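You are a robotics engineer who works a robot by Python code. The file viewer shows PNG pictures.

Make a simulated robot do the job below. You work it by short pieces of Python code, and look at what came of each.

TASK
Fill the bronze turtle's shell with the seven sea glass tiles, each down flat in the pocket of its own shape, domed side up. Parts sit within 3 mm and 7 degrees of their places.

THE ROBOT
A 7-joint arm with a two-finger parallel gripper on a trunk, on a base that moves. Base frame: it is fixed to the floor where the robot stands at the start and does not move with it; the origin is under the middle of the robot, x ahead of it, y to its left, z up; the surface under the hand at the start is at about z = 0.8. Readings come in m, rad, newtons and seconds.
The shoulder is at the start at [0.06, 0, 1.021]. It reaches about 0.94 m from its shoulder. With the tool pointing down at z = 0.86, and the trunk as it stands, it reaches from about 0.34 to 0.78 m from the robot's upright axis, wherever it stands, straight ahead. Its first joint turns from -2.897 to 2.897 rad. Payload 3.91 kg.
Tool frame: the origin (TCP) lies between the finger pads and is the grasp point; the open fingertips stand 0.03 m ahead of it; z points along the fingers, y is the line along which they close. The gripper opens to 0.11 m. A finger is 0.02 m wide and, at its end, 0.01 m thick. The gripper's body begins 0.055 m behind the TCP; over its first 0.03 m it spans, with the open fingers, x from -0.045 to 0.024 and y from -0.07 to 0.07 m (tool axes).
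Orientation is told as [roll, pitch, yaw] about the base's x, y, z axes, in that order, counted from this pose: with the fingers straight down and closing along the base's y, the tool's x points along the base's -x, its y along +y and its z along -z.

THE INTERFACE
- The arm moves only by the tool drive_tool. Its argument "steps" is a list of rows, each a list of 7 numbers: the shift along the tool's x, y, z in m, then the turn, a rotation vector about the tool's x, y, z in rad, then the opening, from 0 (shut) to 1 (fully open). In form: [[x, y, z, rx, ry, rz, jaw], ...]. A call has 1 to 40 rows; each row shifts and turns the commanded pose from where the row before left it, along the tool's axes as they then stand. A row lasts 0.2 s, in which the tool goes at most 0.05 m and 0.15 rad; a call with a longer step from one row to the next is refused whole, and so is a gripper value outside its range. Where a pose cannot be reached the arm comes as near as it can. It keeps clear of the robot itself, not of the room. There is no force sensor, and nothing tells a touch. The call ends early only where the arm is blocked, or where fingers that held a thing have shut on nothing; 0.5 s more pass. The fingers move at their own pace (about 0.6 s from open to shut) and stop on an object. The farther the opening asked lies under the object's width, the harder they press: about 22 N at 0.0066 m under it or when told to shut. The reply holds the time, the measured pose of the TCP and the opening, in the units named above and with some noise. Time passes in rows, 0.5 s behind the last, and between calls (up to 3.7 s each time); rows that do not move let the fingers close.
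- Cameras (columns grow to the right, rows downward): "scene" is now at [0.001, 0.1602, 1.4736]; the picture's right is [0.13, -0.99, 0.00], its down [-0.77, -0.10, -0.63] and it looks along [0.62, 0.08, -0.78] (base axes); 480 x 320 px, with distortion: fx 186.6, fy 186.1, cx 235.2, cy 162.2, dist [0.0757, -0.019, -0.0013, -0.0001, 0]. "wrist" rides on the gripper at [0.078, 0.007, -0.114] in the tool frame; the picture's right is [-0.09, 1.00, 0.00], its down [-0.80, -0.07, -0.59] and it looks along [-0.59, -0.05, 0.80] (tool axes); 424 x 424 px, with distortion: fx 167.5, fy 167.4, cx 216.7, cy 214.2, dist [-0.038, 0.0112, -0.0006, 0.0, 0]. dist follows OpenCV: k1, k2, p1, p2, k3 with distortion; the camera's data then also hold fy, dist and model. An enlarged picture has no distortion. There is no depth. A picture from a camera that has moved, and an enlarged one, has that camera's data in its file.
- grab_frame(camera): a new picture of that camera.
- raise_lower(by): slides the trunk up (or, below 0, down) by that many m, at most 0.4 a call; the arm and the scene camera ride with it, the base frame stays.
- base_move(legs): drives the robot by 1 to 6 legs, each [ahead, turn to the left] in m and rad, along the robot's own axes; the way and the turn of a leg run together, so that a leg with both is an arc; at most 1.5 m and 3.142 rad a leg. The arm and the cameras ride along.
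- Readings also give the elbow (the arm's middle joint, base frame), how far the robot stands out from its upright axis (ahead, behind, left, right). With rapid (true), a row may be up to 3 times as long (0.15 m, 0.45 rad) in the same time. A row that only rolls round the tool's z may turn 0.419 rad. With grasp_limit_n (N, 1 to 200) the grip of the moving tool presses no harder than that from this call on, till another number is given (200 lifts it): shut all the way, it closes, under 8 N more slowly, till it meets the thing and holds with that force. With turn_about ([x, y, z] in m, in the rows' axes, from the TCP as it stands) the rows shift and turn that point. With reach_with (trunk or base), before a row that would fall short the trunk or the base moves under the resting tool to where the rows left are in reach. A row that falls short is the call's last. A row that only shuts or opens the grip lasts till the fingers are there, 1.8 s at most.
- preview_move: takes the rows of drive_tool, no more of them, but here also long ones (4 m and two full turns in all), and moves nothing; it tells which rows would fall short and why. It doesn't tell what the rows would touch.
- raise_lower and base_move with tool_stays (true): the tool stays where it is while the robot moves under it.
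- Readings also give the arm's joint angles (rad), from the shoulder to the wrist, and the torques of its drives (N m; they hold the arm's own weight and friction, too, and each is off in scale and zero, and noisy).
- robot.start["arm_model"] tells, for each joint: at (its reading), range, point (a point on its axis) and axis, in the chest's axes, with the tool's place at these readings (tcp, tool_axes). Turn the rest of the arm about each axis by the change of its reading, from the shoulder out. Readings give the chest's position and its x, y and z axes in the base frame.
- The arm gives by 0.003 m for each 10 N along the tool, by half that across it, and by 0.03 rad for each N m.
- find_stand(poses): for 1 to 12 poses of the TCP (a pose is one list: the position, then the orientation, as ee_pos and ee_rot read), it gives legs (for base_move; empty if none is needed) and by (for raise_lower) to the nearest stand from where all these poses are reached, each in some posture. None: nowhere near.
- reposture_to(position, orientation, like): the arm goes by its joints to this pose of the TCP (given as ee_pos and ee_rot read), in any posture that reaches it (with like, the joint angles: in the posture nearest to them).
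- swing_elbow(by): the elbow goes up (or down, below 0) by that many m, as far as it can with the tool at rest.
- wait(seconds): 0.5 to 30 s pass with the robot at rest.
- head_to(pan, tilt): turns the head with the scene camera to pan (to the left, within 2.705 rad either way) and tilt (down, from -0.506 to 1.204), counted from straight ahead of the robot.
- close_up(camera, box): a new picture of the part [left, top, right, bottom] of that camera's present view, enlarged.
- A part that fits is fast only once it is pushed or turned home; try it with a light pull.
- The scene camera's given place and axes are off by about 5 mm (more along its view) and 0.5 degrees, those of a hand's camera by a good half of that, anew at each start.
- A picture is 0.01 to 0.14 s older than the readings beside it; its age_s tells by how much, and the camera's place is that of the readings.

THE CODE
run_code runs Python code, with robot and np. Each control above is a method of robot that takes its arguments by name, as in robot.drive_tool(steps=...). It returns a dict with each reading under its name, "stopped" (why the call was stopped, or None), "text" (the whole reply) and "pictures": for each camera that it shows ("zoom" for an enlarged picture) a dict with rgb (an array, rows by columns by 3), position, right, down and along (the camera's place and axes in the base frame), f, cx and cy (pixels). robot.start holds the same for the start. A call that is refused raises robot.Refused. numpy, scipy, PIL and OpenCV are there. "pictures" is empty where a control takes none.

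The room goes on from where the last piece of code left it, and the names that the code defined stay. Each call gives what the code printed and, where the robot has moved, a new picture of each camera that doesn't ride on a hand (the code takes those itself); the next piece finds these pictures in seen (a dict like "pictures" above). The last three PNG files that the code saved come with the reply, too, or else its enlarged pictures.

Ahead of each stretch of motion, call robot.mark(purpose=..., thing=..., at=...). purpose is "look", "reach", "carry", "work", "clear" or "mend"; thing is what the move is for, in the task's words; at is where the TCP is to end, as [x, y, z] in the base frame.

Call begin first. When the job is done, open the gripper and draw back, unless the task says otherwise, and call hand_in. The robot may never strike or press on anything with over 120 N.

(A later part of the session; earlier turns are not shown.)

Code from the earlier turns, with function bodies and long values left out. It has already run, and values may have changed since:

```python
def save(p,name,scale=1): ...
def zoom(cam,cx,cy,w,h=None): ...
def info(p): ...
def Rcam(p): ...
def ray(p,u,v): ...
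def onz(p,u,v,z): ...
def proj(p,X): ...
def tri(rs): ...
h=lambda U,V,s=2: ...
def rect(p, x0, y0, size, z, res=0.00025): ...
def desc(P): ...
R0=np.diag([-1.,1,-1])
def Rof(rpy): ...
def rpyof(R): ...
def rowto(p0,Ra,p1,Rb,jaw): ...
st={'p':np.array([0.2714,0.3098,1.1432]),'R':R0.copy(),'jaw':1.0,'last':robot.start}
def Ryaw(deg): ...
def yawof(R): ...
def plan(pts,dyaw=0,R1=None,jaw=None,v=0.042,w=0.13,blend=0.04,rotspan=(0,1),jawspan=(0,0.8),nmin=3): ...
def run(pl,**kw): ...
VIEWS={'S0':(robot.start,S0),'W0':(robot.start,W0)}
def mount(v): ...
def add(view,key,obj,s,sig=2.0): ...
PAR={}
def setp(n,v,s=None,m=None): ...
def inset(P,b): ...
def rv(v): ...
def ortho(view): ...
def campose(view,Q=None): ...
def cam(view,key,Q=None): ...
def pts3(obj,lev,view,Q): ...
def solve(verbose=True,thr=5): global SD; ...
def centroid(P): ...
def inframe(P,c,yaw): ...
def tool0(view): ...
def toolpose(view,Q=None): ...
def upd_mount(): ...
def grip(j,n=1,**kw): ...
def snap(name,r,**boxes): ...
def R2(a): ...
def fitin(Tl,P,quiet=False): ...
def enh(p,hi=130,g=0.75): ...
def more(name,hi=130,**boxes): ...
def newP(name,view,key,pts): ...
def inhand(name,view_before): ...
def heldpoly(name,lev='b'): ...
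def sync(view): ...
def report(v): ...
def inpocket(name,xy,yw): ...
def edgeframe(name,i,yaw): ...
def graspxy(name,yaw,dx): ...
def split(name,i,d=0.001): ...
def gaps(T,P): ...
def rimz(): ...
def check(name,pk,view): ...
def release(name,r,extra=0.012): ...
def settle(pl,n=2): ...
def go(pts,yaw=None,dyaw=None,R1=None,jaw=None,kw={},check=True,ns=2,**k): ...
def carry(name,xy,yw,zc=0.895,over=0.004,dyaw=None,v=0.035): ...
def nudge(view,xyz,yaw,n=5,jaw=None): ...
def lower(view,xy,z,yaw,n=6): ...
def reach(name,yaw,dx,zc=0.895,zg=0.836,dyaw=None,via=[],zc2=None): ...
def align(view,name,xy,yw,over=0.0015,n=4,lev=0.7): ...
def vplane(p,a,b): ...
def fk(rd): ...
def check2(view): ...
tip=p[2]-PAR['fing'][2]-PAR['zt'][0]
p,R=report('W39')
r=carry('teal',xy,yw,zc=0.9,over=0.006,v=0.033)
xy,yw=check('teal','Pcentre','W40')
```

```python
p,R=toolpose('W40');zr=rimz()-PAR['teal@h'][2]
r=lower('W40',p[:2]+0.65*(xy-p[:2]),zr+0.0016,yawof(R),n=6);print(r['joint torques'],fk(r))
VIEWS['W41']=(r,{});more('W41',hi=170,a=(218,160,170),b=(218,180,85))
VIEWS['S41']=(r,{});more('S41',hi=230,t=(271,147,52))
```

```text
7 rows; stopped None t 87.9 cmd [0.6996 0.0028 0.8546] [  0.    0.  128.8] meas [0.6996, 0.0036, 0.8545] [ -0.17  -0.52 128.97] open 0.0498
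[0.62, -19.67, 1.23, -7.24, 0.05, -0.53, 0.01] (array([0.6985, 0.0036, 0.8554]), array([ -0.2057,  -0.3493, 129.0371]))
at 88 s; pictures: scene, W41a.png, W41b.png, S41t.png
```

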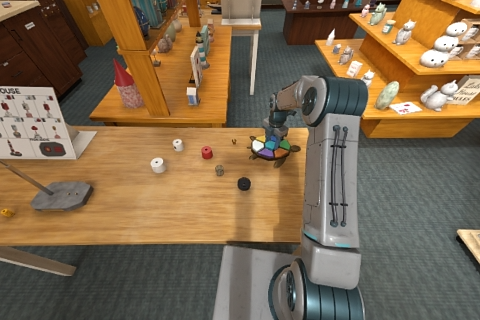

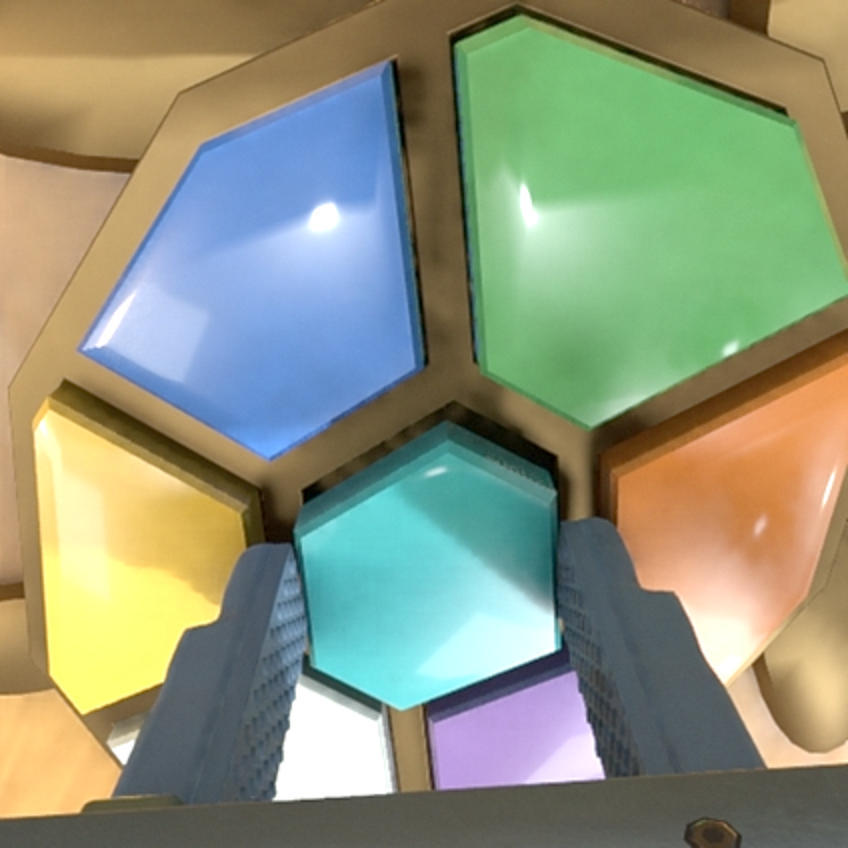

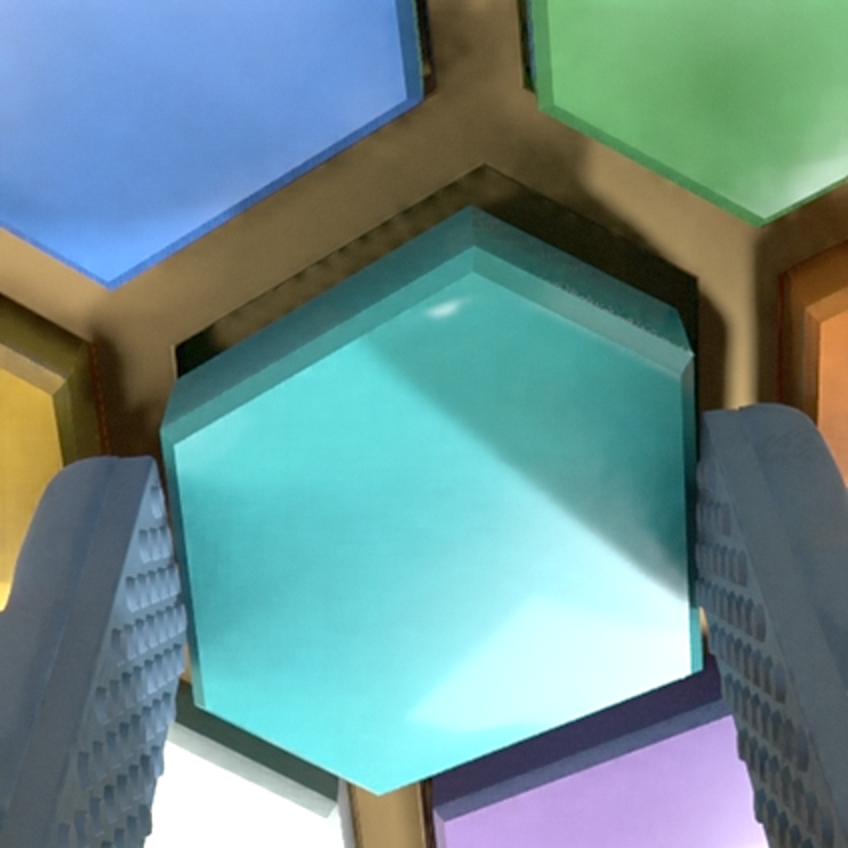

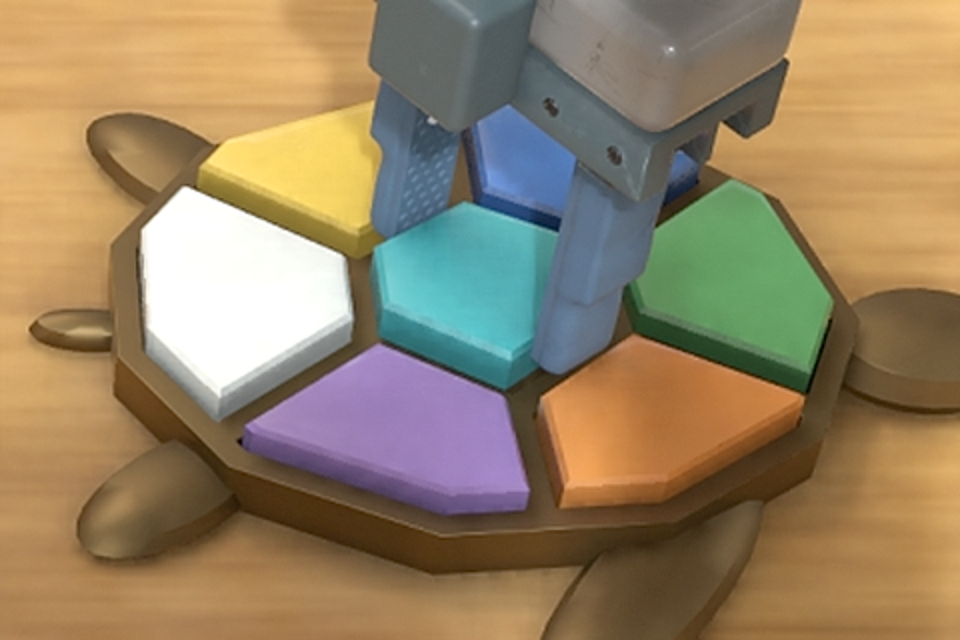

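```python
add('W41','b','Pcentre','5r 484 163;0r 174 345;4r 698 277');add('W41','b','PfarR','1r 436 88');add('W41','b','Phead','0r 522 86');add('W41','b','PnearR','0r 779 275');add('W41','b','PfarL','1r 95 344')
add('W41','a','Phead','5r 448 35;4r 516 3');add('W41','a','PfarL','2r 63 378');add('W41','a','PfarR','2r 397 55')
xy,yw=check('teal','Pcentre','W41')
```

```text
resid ('W0', 'a', 'purple', 't') 0 [-7.   0.1]
rms px 1.16
fit rms 0.11 (next 1.40) shift 0 xy [0.6995 0.0023] yaw 128.70 clear 1.00 [[1.0, 0.9], [1.3, 0.9], [0.9, 1.0], [0.9, 1.0], [1.0, 1.2], [0.9, 0.9]]
W41 pose [0.6991 0.0041 0.8549] [ -0.1981  -0.4072 129.0265] e [ 0.0002 -0.0001 -0.0003  0.0001 -0.0001  0.0001] fk [0.6985 0.0036 0.8554] read [0.6996, 0.0036, 0.8545]
bottom over rim [0.002  0.0021 0.0021 0.0019 0.0018 0.0018] offset mm [-0.4107  1.8332] yaw 0.324989837679567 held [ 0.0006 -0.0004 -0.0378 -0.0004  0.0031 -2.7125]
at 88 s; pictures: none, as the robot has not moved
```

```python
r=go([st['p']+[0.0002,-0.0011,0.0003]],nmin=3,ns=1);print(r['joint torques'],fk(r))
VIEWS['W42']=(r,{});more('W42',hi=170,b=(218,180,85))
```

```text
4 rows; stopped None t 88.8 cmd [0.6998 0.0017 0.8549] [  0.    0.  128.8] meas [0.6998, 0.0032, 0.8544] [ -0.34  -0.4  129.09] open 0.0498
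[1.96, -19.63, -0.16, -7.34, -0.32, -0.56, 0.15] (array([0.699 , 0.003 , 0.8549]), array([ -0.3485,  -0.5197, 129.2157]))
at 89 s; pictures: scene, W42b.png
```

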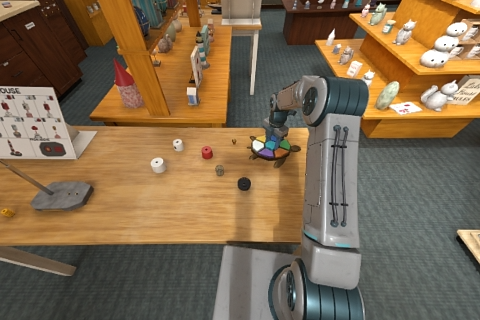

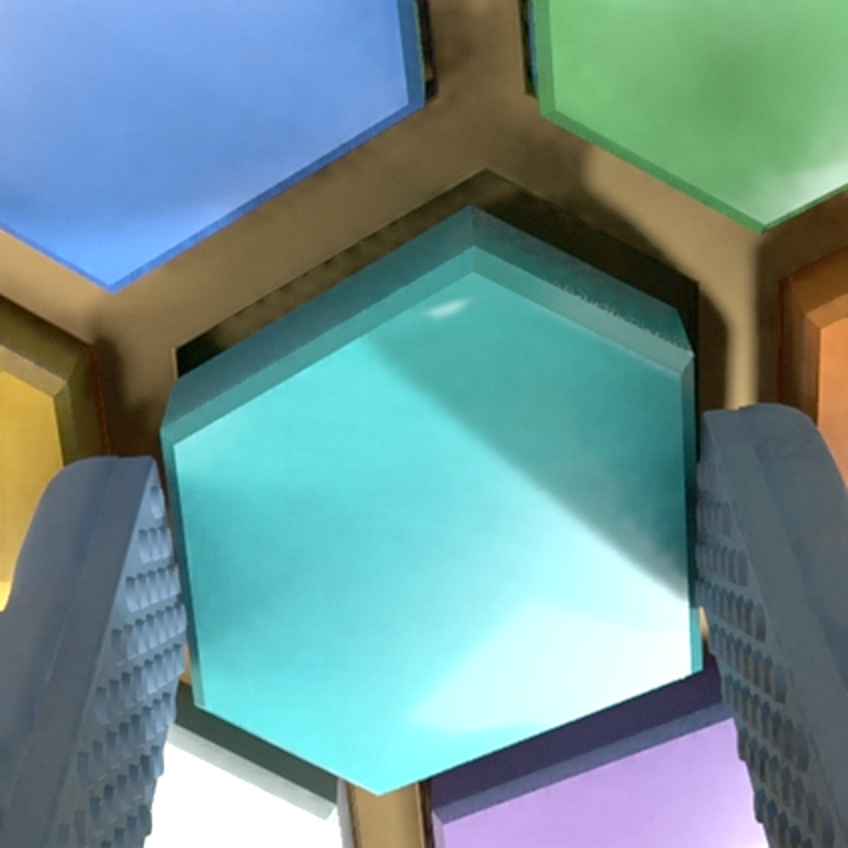

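```python
r=go([st['p']+[-0.0002,0.0002,0.0011]],nmin=2,ns=1);print(r['joint torques'],fk(r))
VIEWS['W43']=(r,{});more('W43',hi=170,a=(218,160,170),b=(218,180,85))
```

```text
3 rows; stopped None t 89.6 cmd [0.6996 0.0019 0.856 ] [  0.    0.  128.8] meas [0.7003, 0.0031, 0.8552] [ -0.17  -0.29 128.97] open 0.0498
[-0.1, -20.16, 0.86, -7.05, 0.02, -0.24, 0.05] (array([0.7001, 0.0018, 0.8555]), array([ -0.2374,  -0.3025, 128.961 ]))
at 90 s; pictures: scene, W43a.png, W43b.png
```

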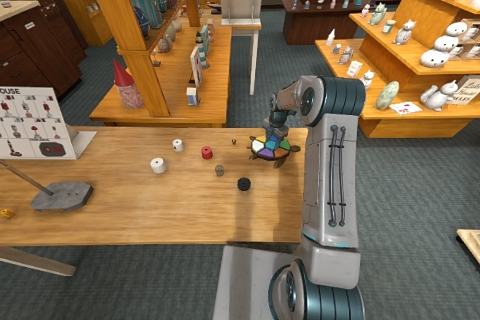

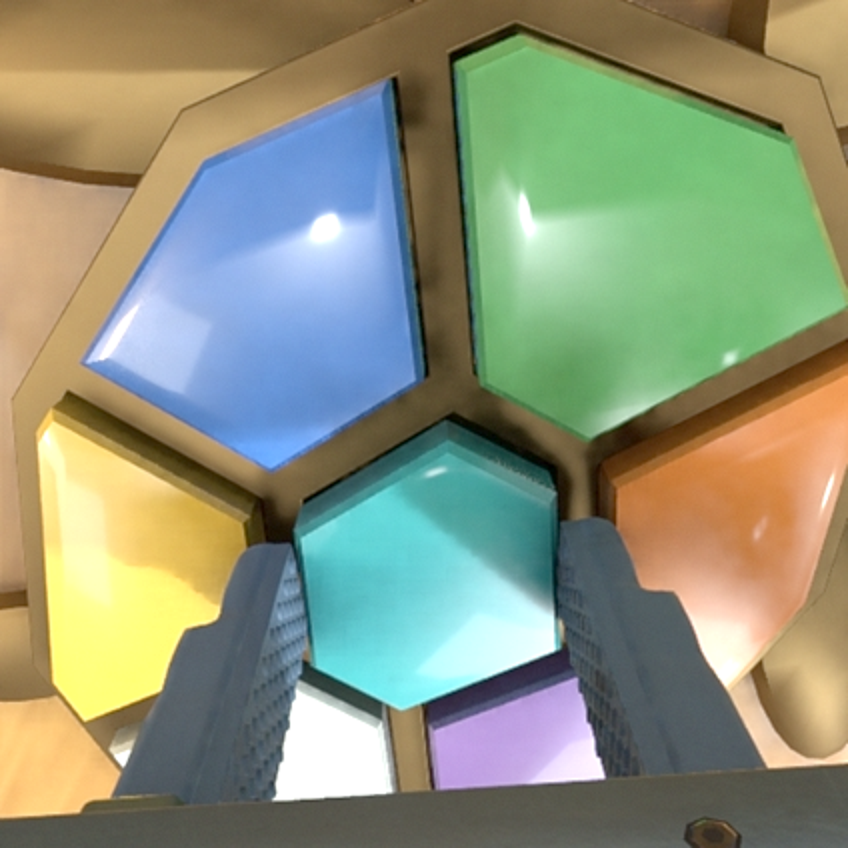

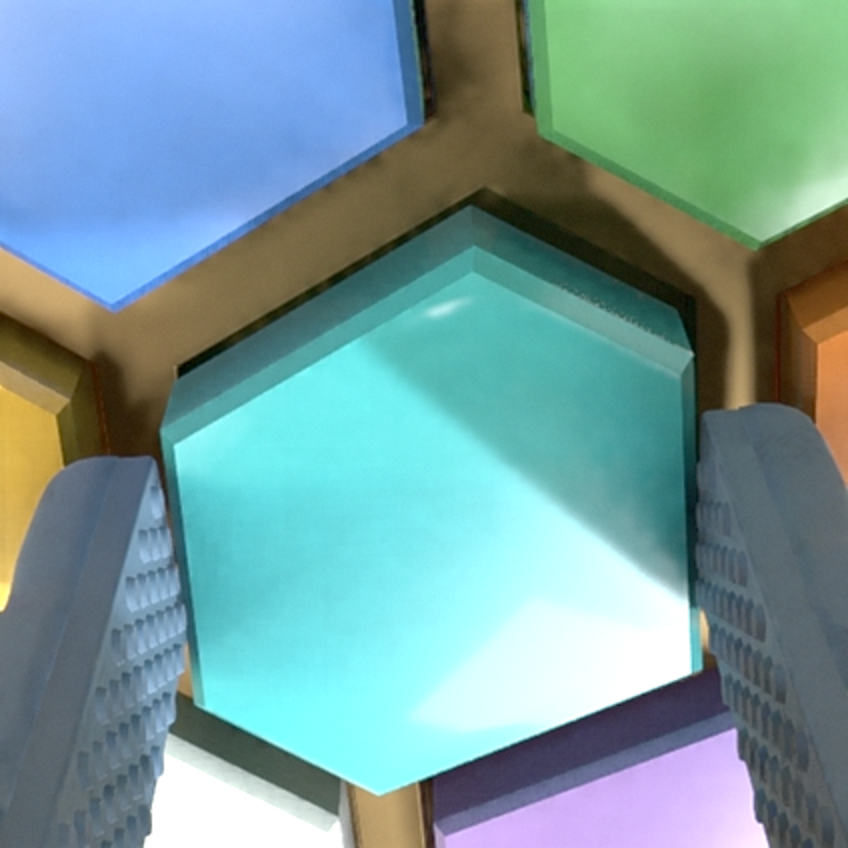

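```python
add('W43','b','Pcentre','5r 484 186;0r 176 366;4r 696 298');add('W43','b','PfarR','1r 436 112');add('W43','b','Phead','0r 522 110');add('W43','b','PnearR','0r 776 295');add('W43','b','PfarL','1r 98 364')
add('W43','a','Phead','5r 448 53;4r 515 22');add('W43','a','PfarL','2r 66 391');add('W43','a','PfarR','2r 397 73')
xy,yw=check('teal','Pcentre','W43');p,R=toolpose('W43')
print((gaps((p+heldpoly('teal')@(R@R0.T).T)[:,:2],PAR['Pcentre'])*1000).round(2))
```

```text
resid ('W0', 'a', 'purple', 't') 0 [-6.9  0.1]
rms px 1.15
fit rms 0.11 (next 1.40) shift 0 xy [0.6995 0.0023] yaw 128.69 clear 1.00 [[1.0, 0.9], [1.3, 0.9], [0.9, 1.0], [0.9, 1.0], [1.0, 1.2], [0.9, 0.9]]
W43 pose [0.7002 0.0025 0.8549] [ -0.1946  -0.3097 128.951 ] e [ 0.0004 -0.0001 -0.0003  0.     -0.      0.0001] fk [0.7001 0.0018 0.8555] read [0.7003, 0.0031, 0.8552]
bottom over rim [0.002  0.0021 0.002  0.0019 0.0018 0.0018] offset mm [0.766  0.2165] yaw 0.2578264315153831 held [ 0.0006 -0.0004 -0.0378 -0.0004  0.0031 -2.7125]
[[0.11 0.15]
 [0.76 0.53]
 [1.19 1.46]
 [1.72 1.94]
 [1.35 1.57]
 [0.35 0.52]]
at 90 s; pictures: none, as the robot has not moved
```

```python
robot.mark(purpose='clear',thing='teal sea glass tile',at=[*xy,0.856])
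r=grip(0.054/0.11,n=2);print(r['joint torques'])
VIEWS['W44']=(r,{});more('W44',hi=170,a=(218,160,170),b=(218,180,85))
VIEWS['S44']=(r,{});more('S44',hi=230,t=(271,147,52))
```

```text
2 rows; stopped None t 90.4 cmd [0.6996 0.0019 0.856 ] [  0.    0.  128.8] meas [0.6999, 0.0032, 0.8556] [ -0.4   -0.29 128.97] open 0.0536
[0.03, -19.66, 1.04, -5.94, 0.1, -0.12, 0.08]
at 90 s; pictures: scene, W44a.png, W44b.png, S44t.png
```

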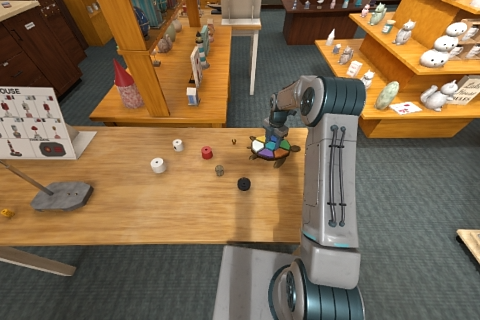

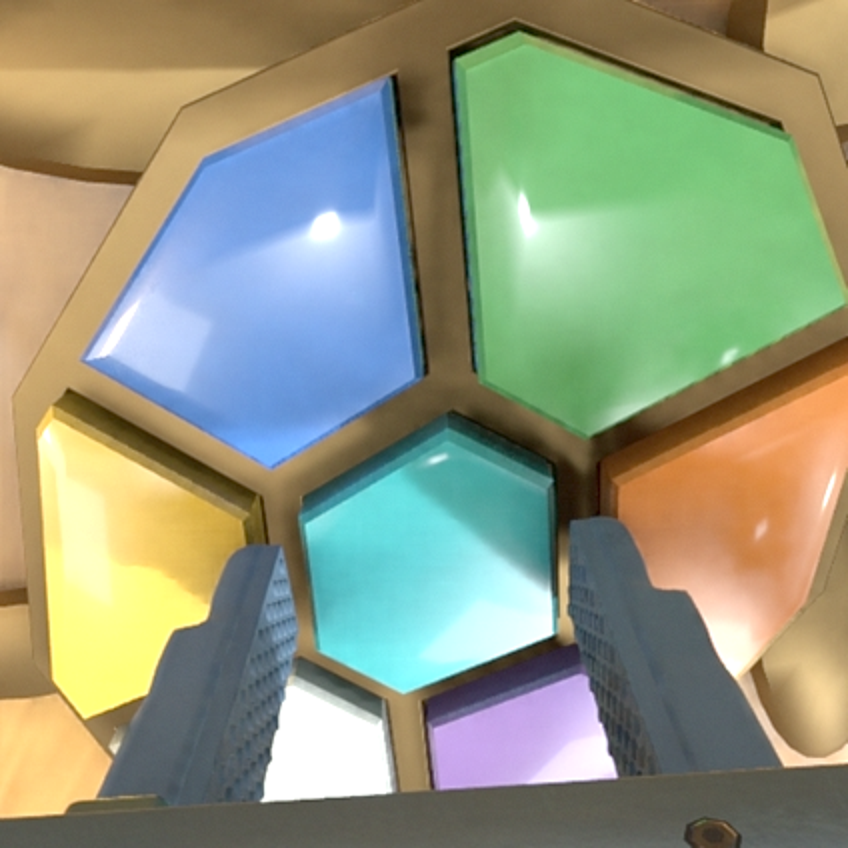

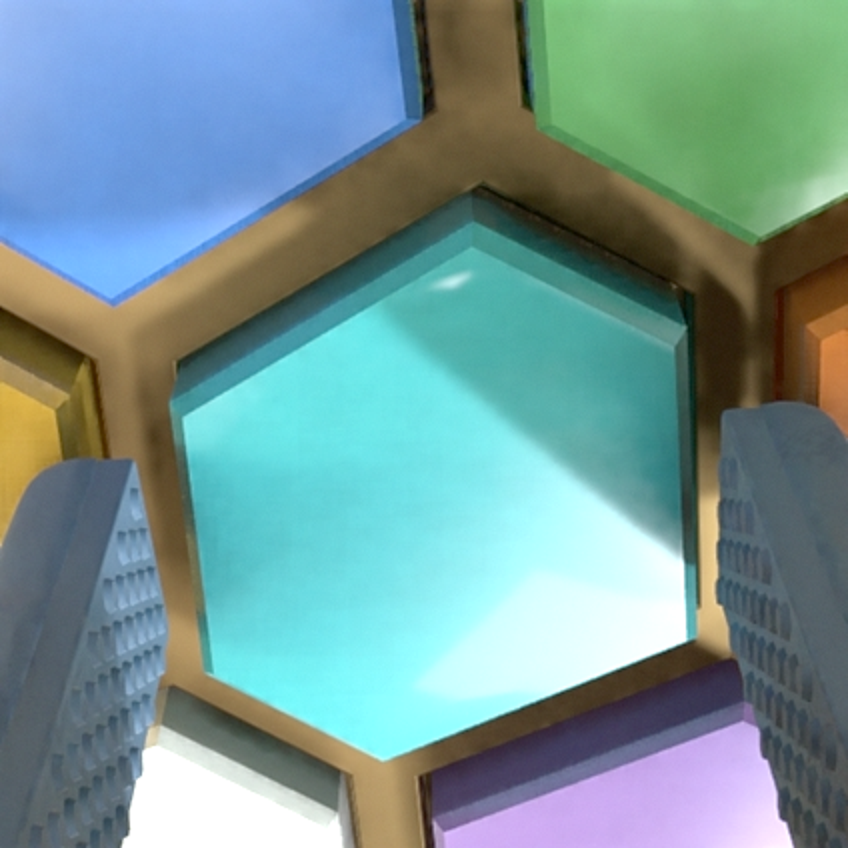

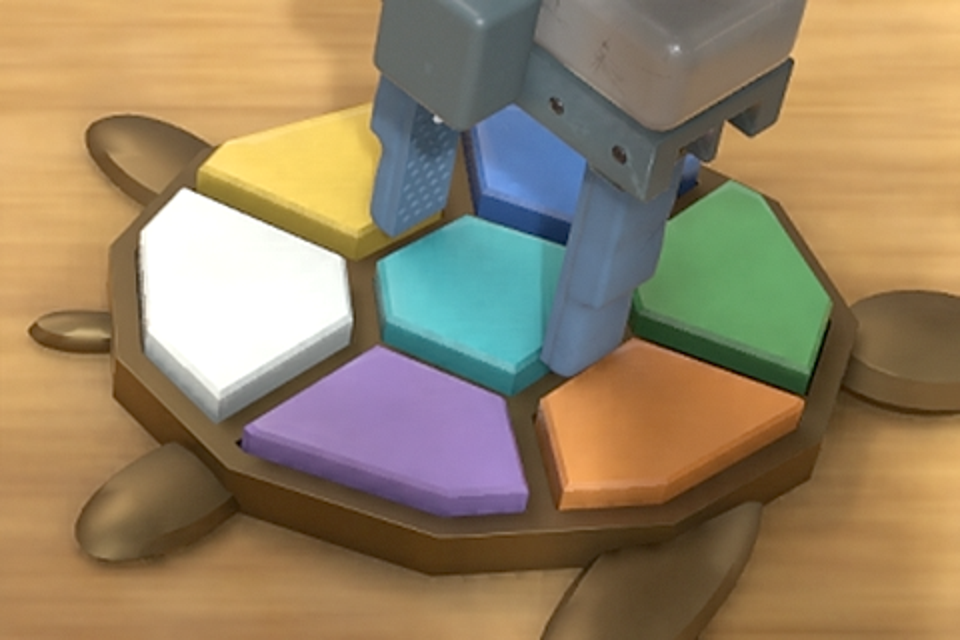

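```python
robot.mark(purpose='clear',thing='bronze turtle',at=[0.675,0.01,0.975])
r=go([[*st['p'][:2],0.91],[0.675,0.01,0.975]],jaw=1.0,jawspan=(0.2,0.9),v=0.03,ns=1)
VIEWS['W45']=(r,{});wf=robot.grab_frame(camera='wrist')['pictures']['wrist'];uv=proj(wf,[0.70,0.003,0.82])[0];print(uv)
more('W45',hi=190,a=(uv[0],uv[1]-8,160))
VIEWS['S45']=(r,{});more('S45',hi=230,t=(271,147,52));more('S45',hi=255,all=(190,170,290))
```

```text
8 rows; stopped None t 92.3 cmd [0.675 0.01  0.975] [  0.    0.  128.8] meas [0.6752, 0.0093, 0.9729] [ -0.4   -0.11 128.92] open 0.1097
[206.2264 139.8408]
at 92 s; pictures: scene, W45a.png, S45t.png, S45all.png
```

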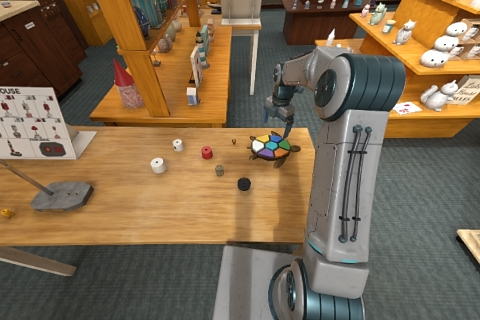

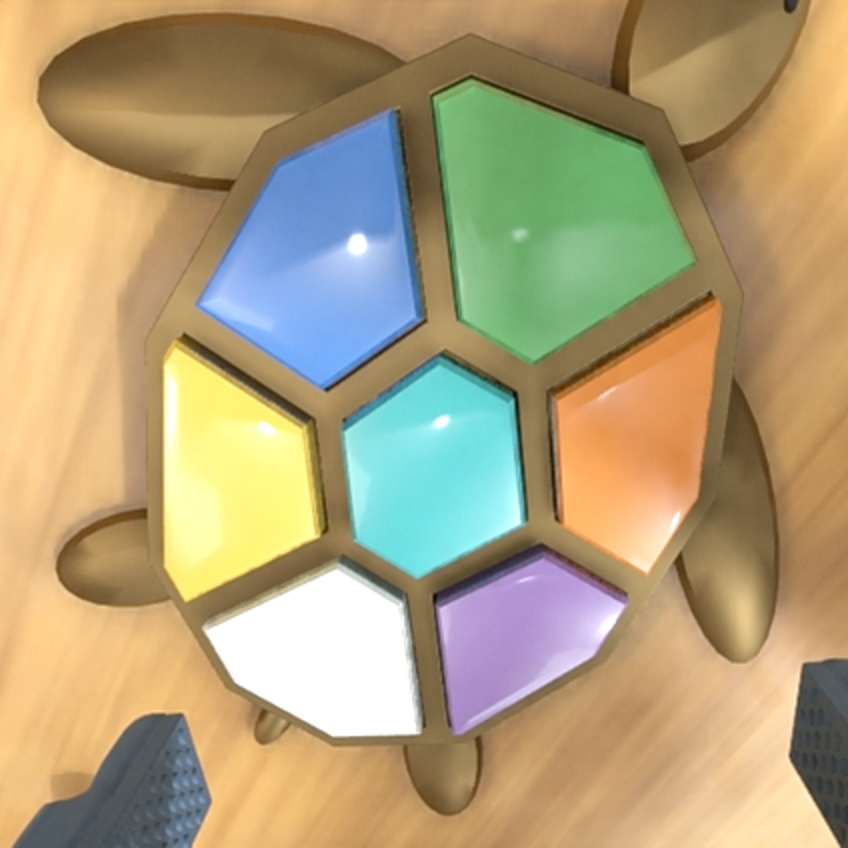

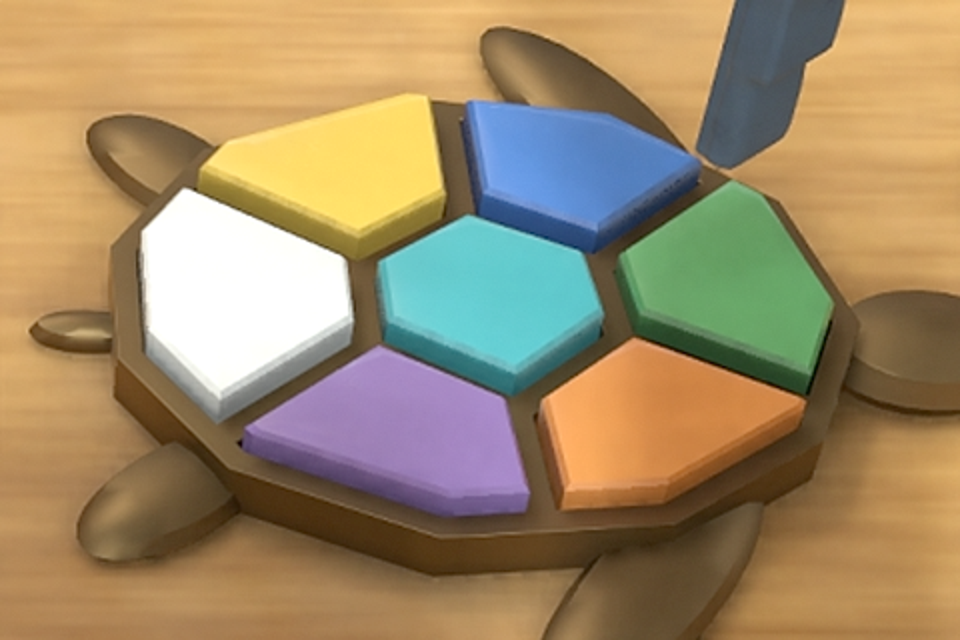

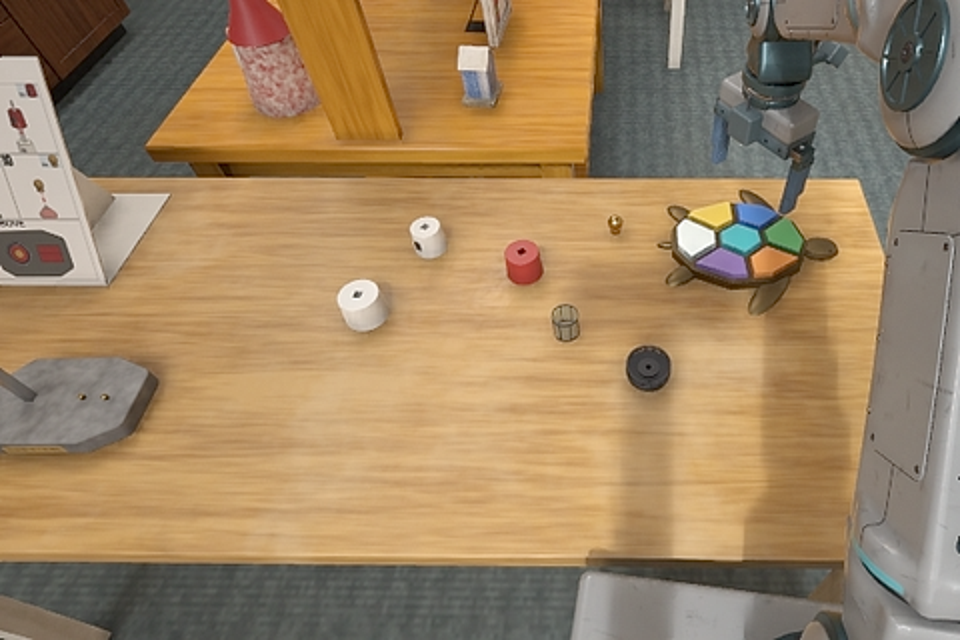

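```python
WW={'teal':'5m 441 361;0m 340 428;4m 517 399;3m 526 520;2t 417 578;1m 352 538','blue':'3m 397 108;4m 278 161;0m 195 305;1m 325 391;2m 423 322','green':'3m 472 80;4m 432 98;5m 458 320;0m 534 364;1m 696 264;2m 646 147','yellow':'4m 175 340;3m 311 423;2m 321 536;1t 187 601;0m 163 566','orange':'0m 714 299;1m 556 398;2m 561 524;3t 645 573;4m 700 495','white':'1m 202 628;0m 339 566;5m 406 602;4m 420 734;3t 334 736','purple':'5m 543 555;4m 628 602;0m 437 603;1t 454 733'}
SS={'teal':'0t 468 215;5t 582 253;4m 603 312;3m 515 374;2m 384 319;1m 377 262','blue':'0t 469 101;4t 606 112;3m 701 161;2m 597 233;1m 481 195','green':'4t 732 182;3t 762 196;2m 834 304;1m 812 374;0m 634 316;5m 618 259','yellow':'5t 403 94;4t 427 96;3m 445 195;2m 357 237;1m 198 171;0t 221 145','orange':'1t 635 338;0m 804 399;4m 668 486;3m 562 490;2m 539 404','white':'1t 187 188;0t 345 261;5m 353 318;4m 221 399;3m 145 334','purple':'0t 380 348;5t 503 398;4m 529 493;3m 445 498;2m 245 433'}
PK=dict(teal='Pcentre',blue='PfarR',green='Phead',yellow='PfarL',orange='PnearR',white='Ptail',purple='PnearL');ID={}
for k in PK:
    c,a,_=fitin(PAR[k]-PAR[k].mean(0),PAR[PK[k]],True);ID[k]=(c,a)
    setp(k+'@q',[*c,0.0014,0,0,np.radians(a)],[.005,.005,.005,.1,.1,.1]);add('W45','a',k+'@q',WW[k]);add('S45','t',k+'@q',SS[k],2.5)
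add('W45','a','Pout','4r 743 297;0r 333 744;2r 604 659');add('W45','a','Pcentre','5r 445 351');add('W45','a','Phead','4r 470 73')
add('S45','t','Pout','2r 437 536;2b 430 574;0r 113 358;0b 114 396;1r 232 473;4r 822 441;4b 812 477',2.5)
setp('eS45',np.zeros(6),[.001]*3+[.001]*3)
solve(False,thr=7.5)
for k in PK:
    g=PAR[k+'@q'];print('%-7s off %.1f mm  turn %.1f deg  height %.1f mm  tilt %.1f deg'%(k,np.linalg.norm(g[:2]-ID[k][0])*1000,np.degrees(g[5])-ID[k][1],g[2]*1000,np.degrees(np.hypot(g[3],g[4]))))
```

```text
rms px 1.23
teal    off 0.3 mm  turn 0.3 deg  height 1.9 mm  tilt 0.2 deg
blue    off 0.8 mm  turn -0.6 deg  height 1.9 mm  tilt 1.7 deg
green   off 0.7 mm  turn -0.3 deg  height 0.8 mm  tilt 1.9 deg
yellow  off 0.3 mm  turn 0.4 deg  height 1.3 mm  tilt 0.4 deg
orange  off 0.9 mm  turn 0.1 deg  height 1.5 mm  tilt 1.1 deg
white   off 0.8 mm  turn -0.5 deg  height 1.9 mm  tilt 0.8 deg
purple  off 0.7 mm  turn -0.5 deg  height 1.4 mm  tilt 0.4 deg
at 92 s; pictures: none, as the robot has not moved
```

Request:
hand_in()

```text
Handed in.
```

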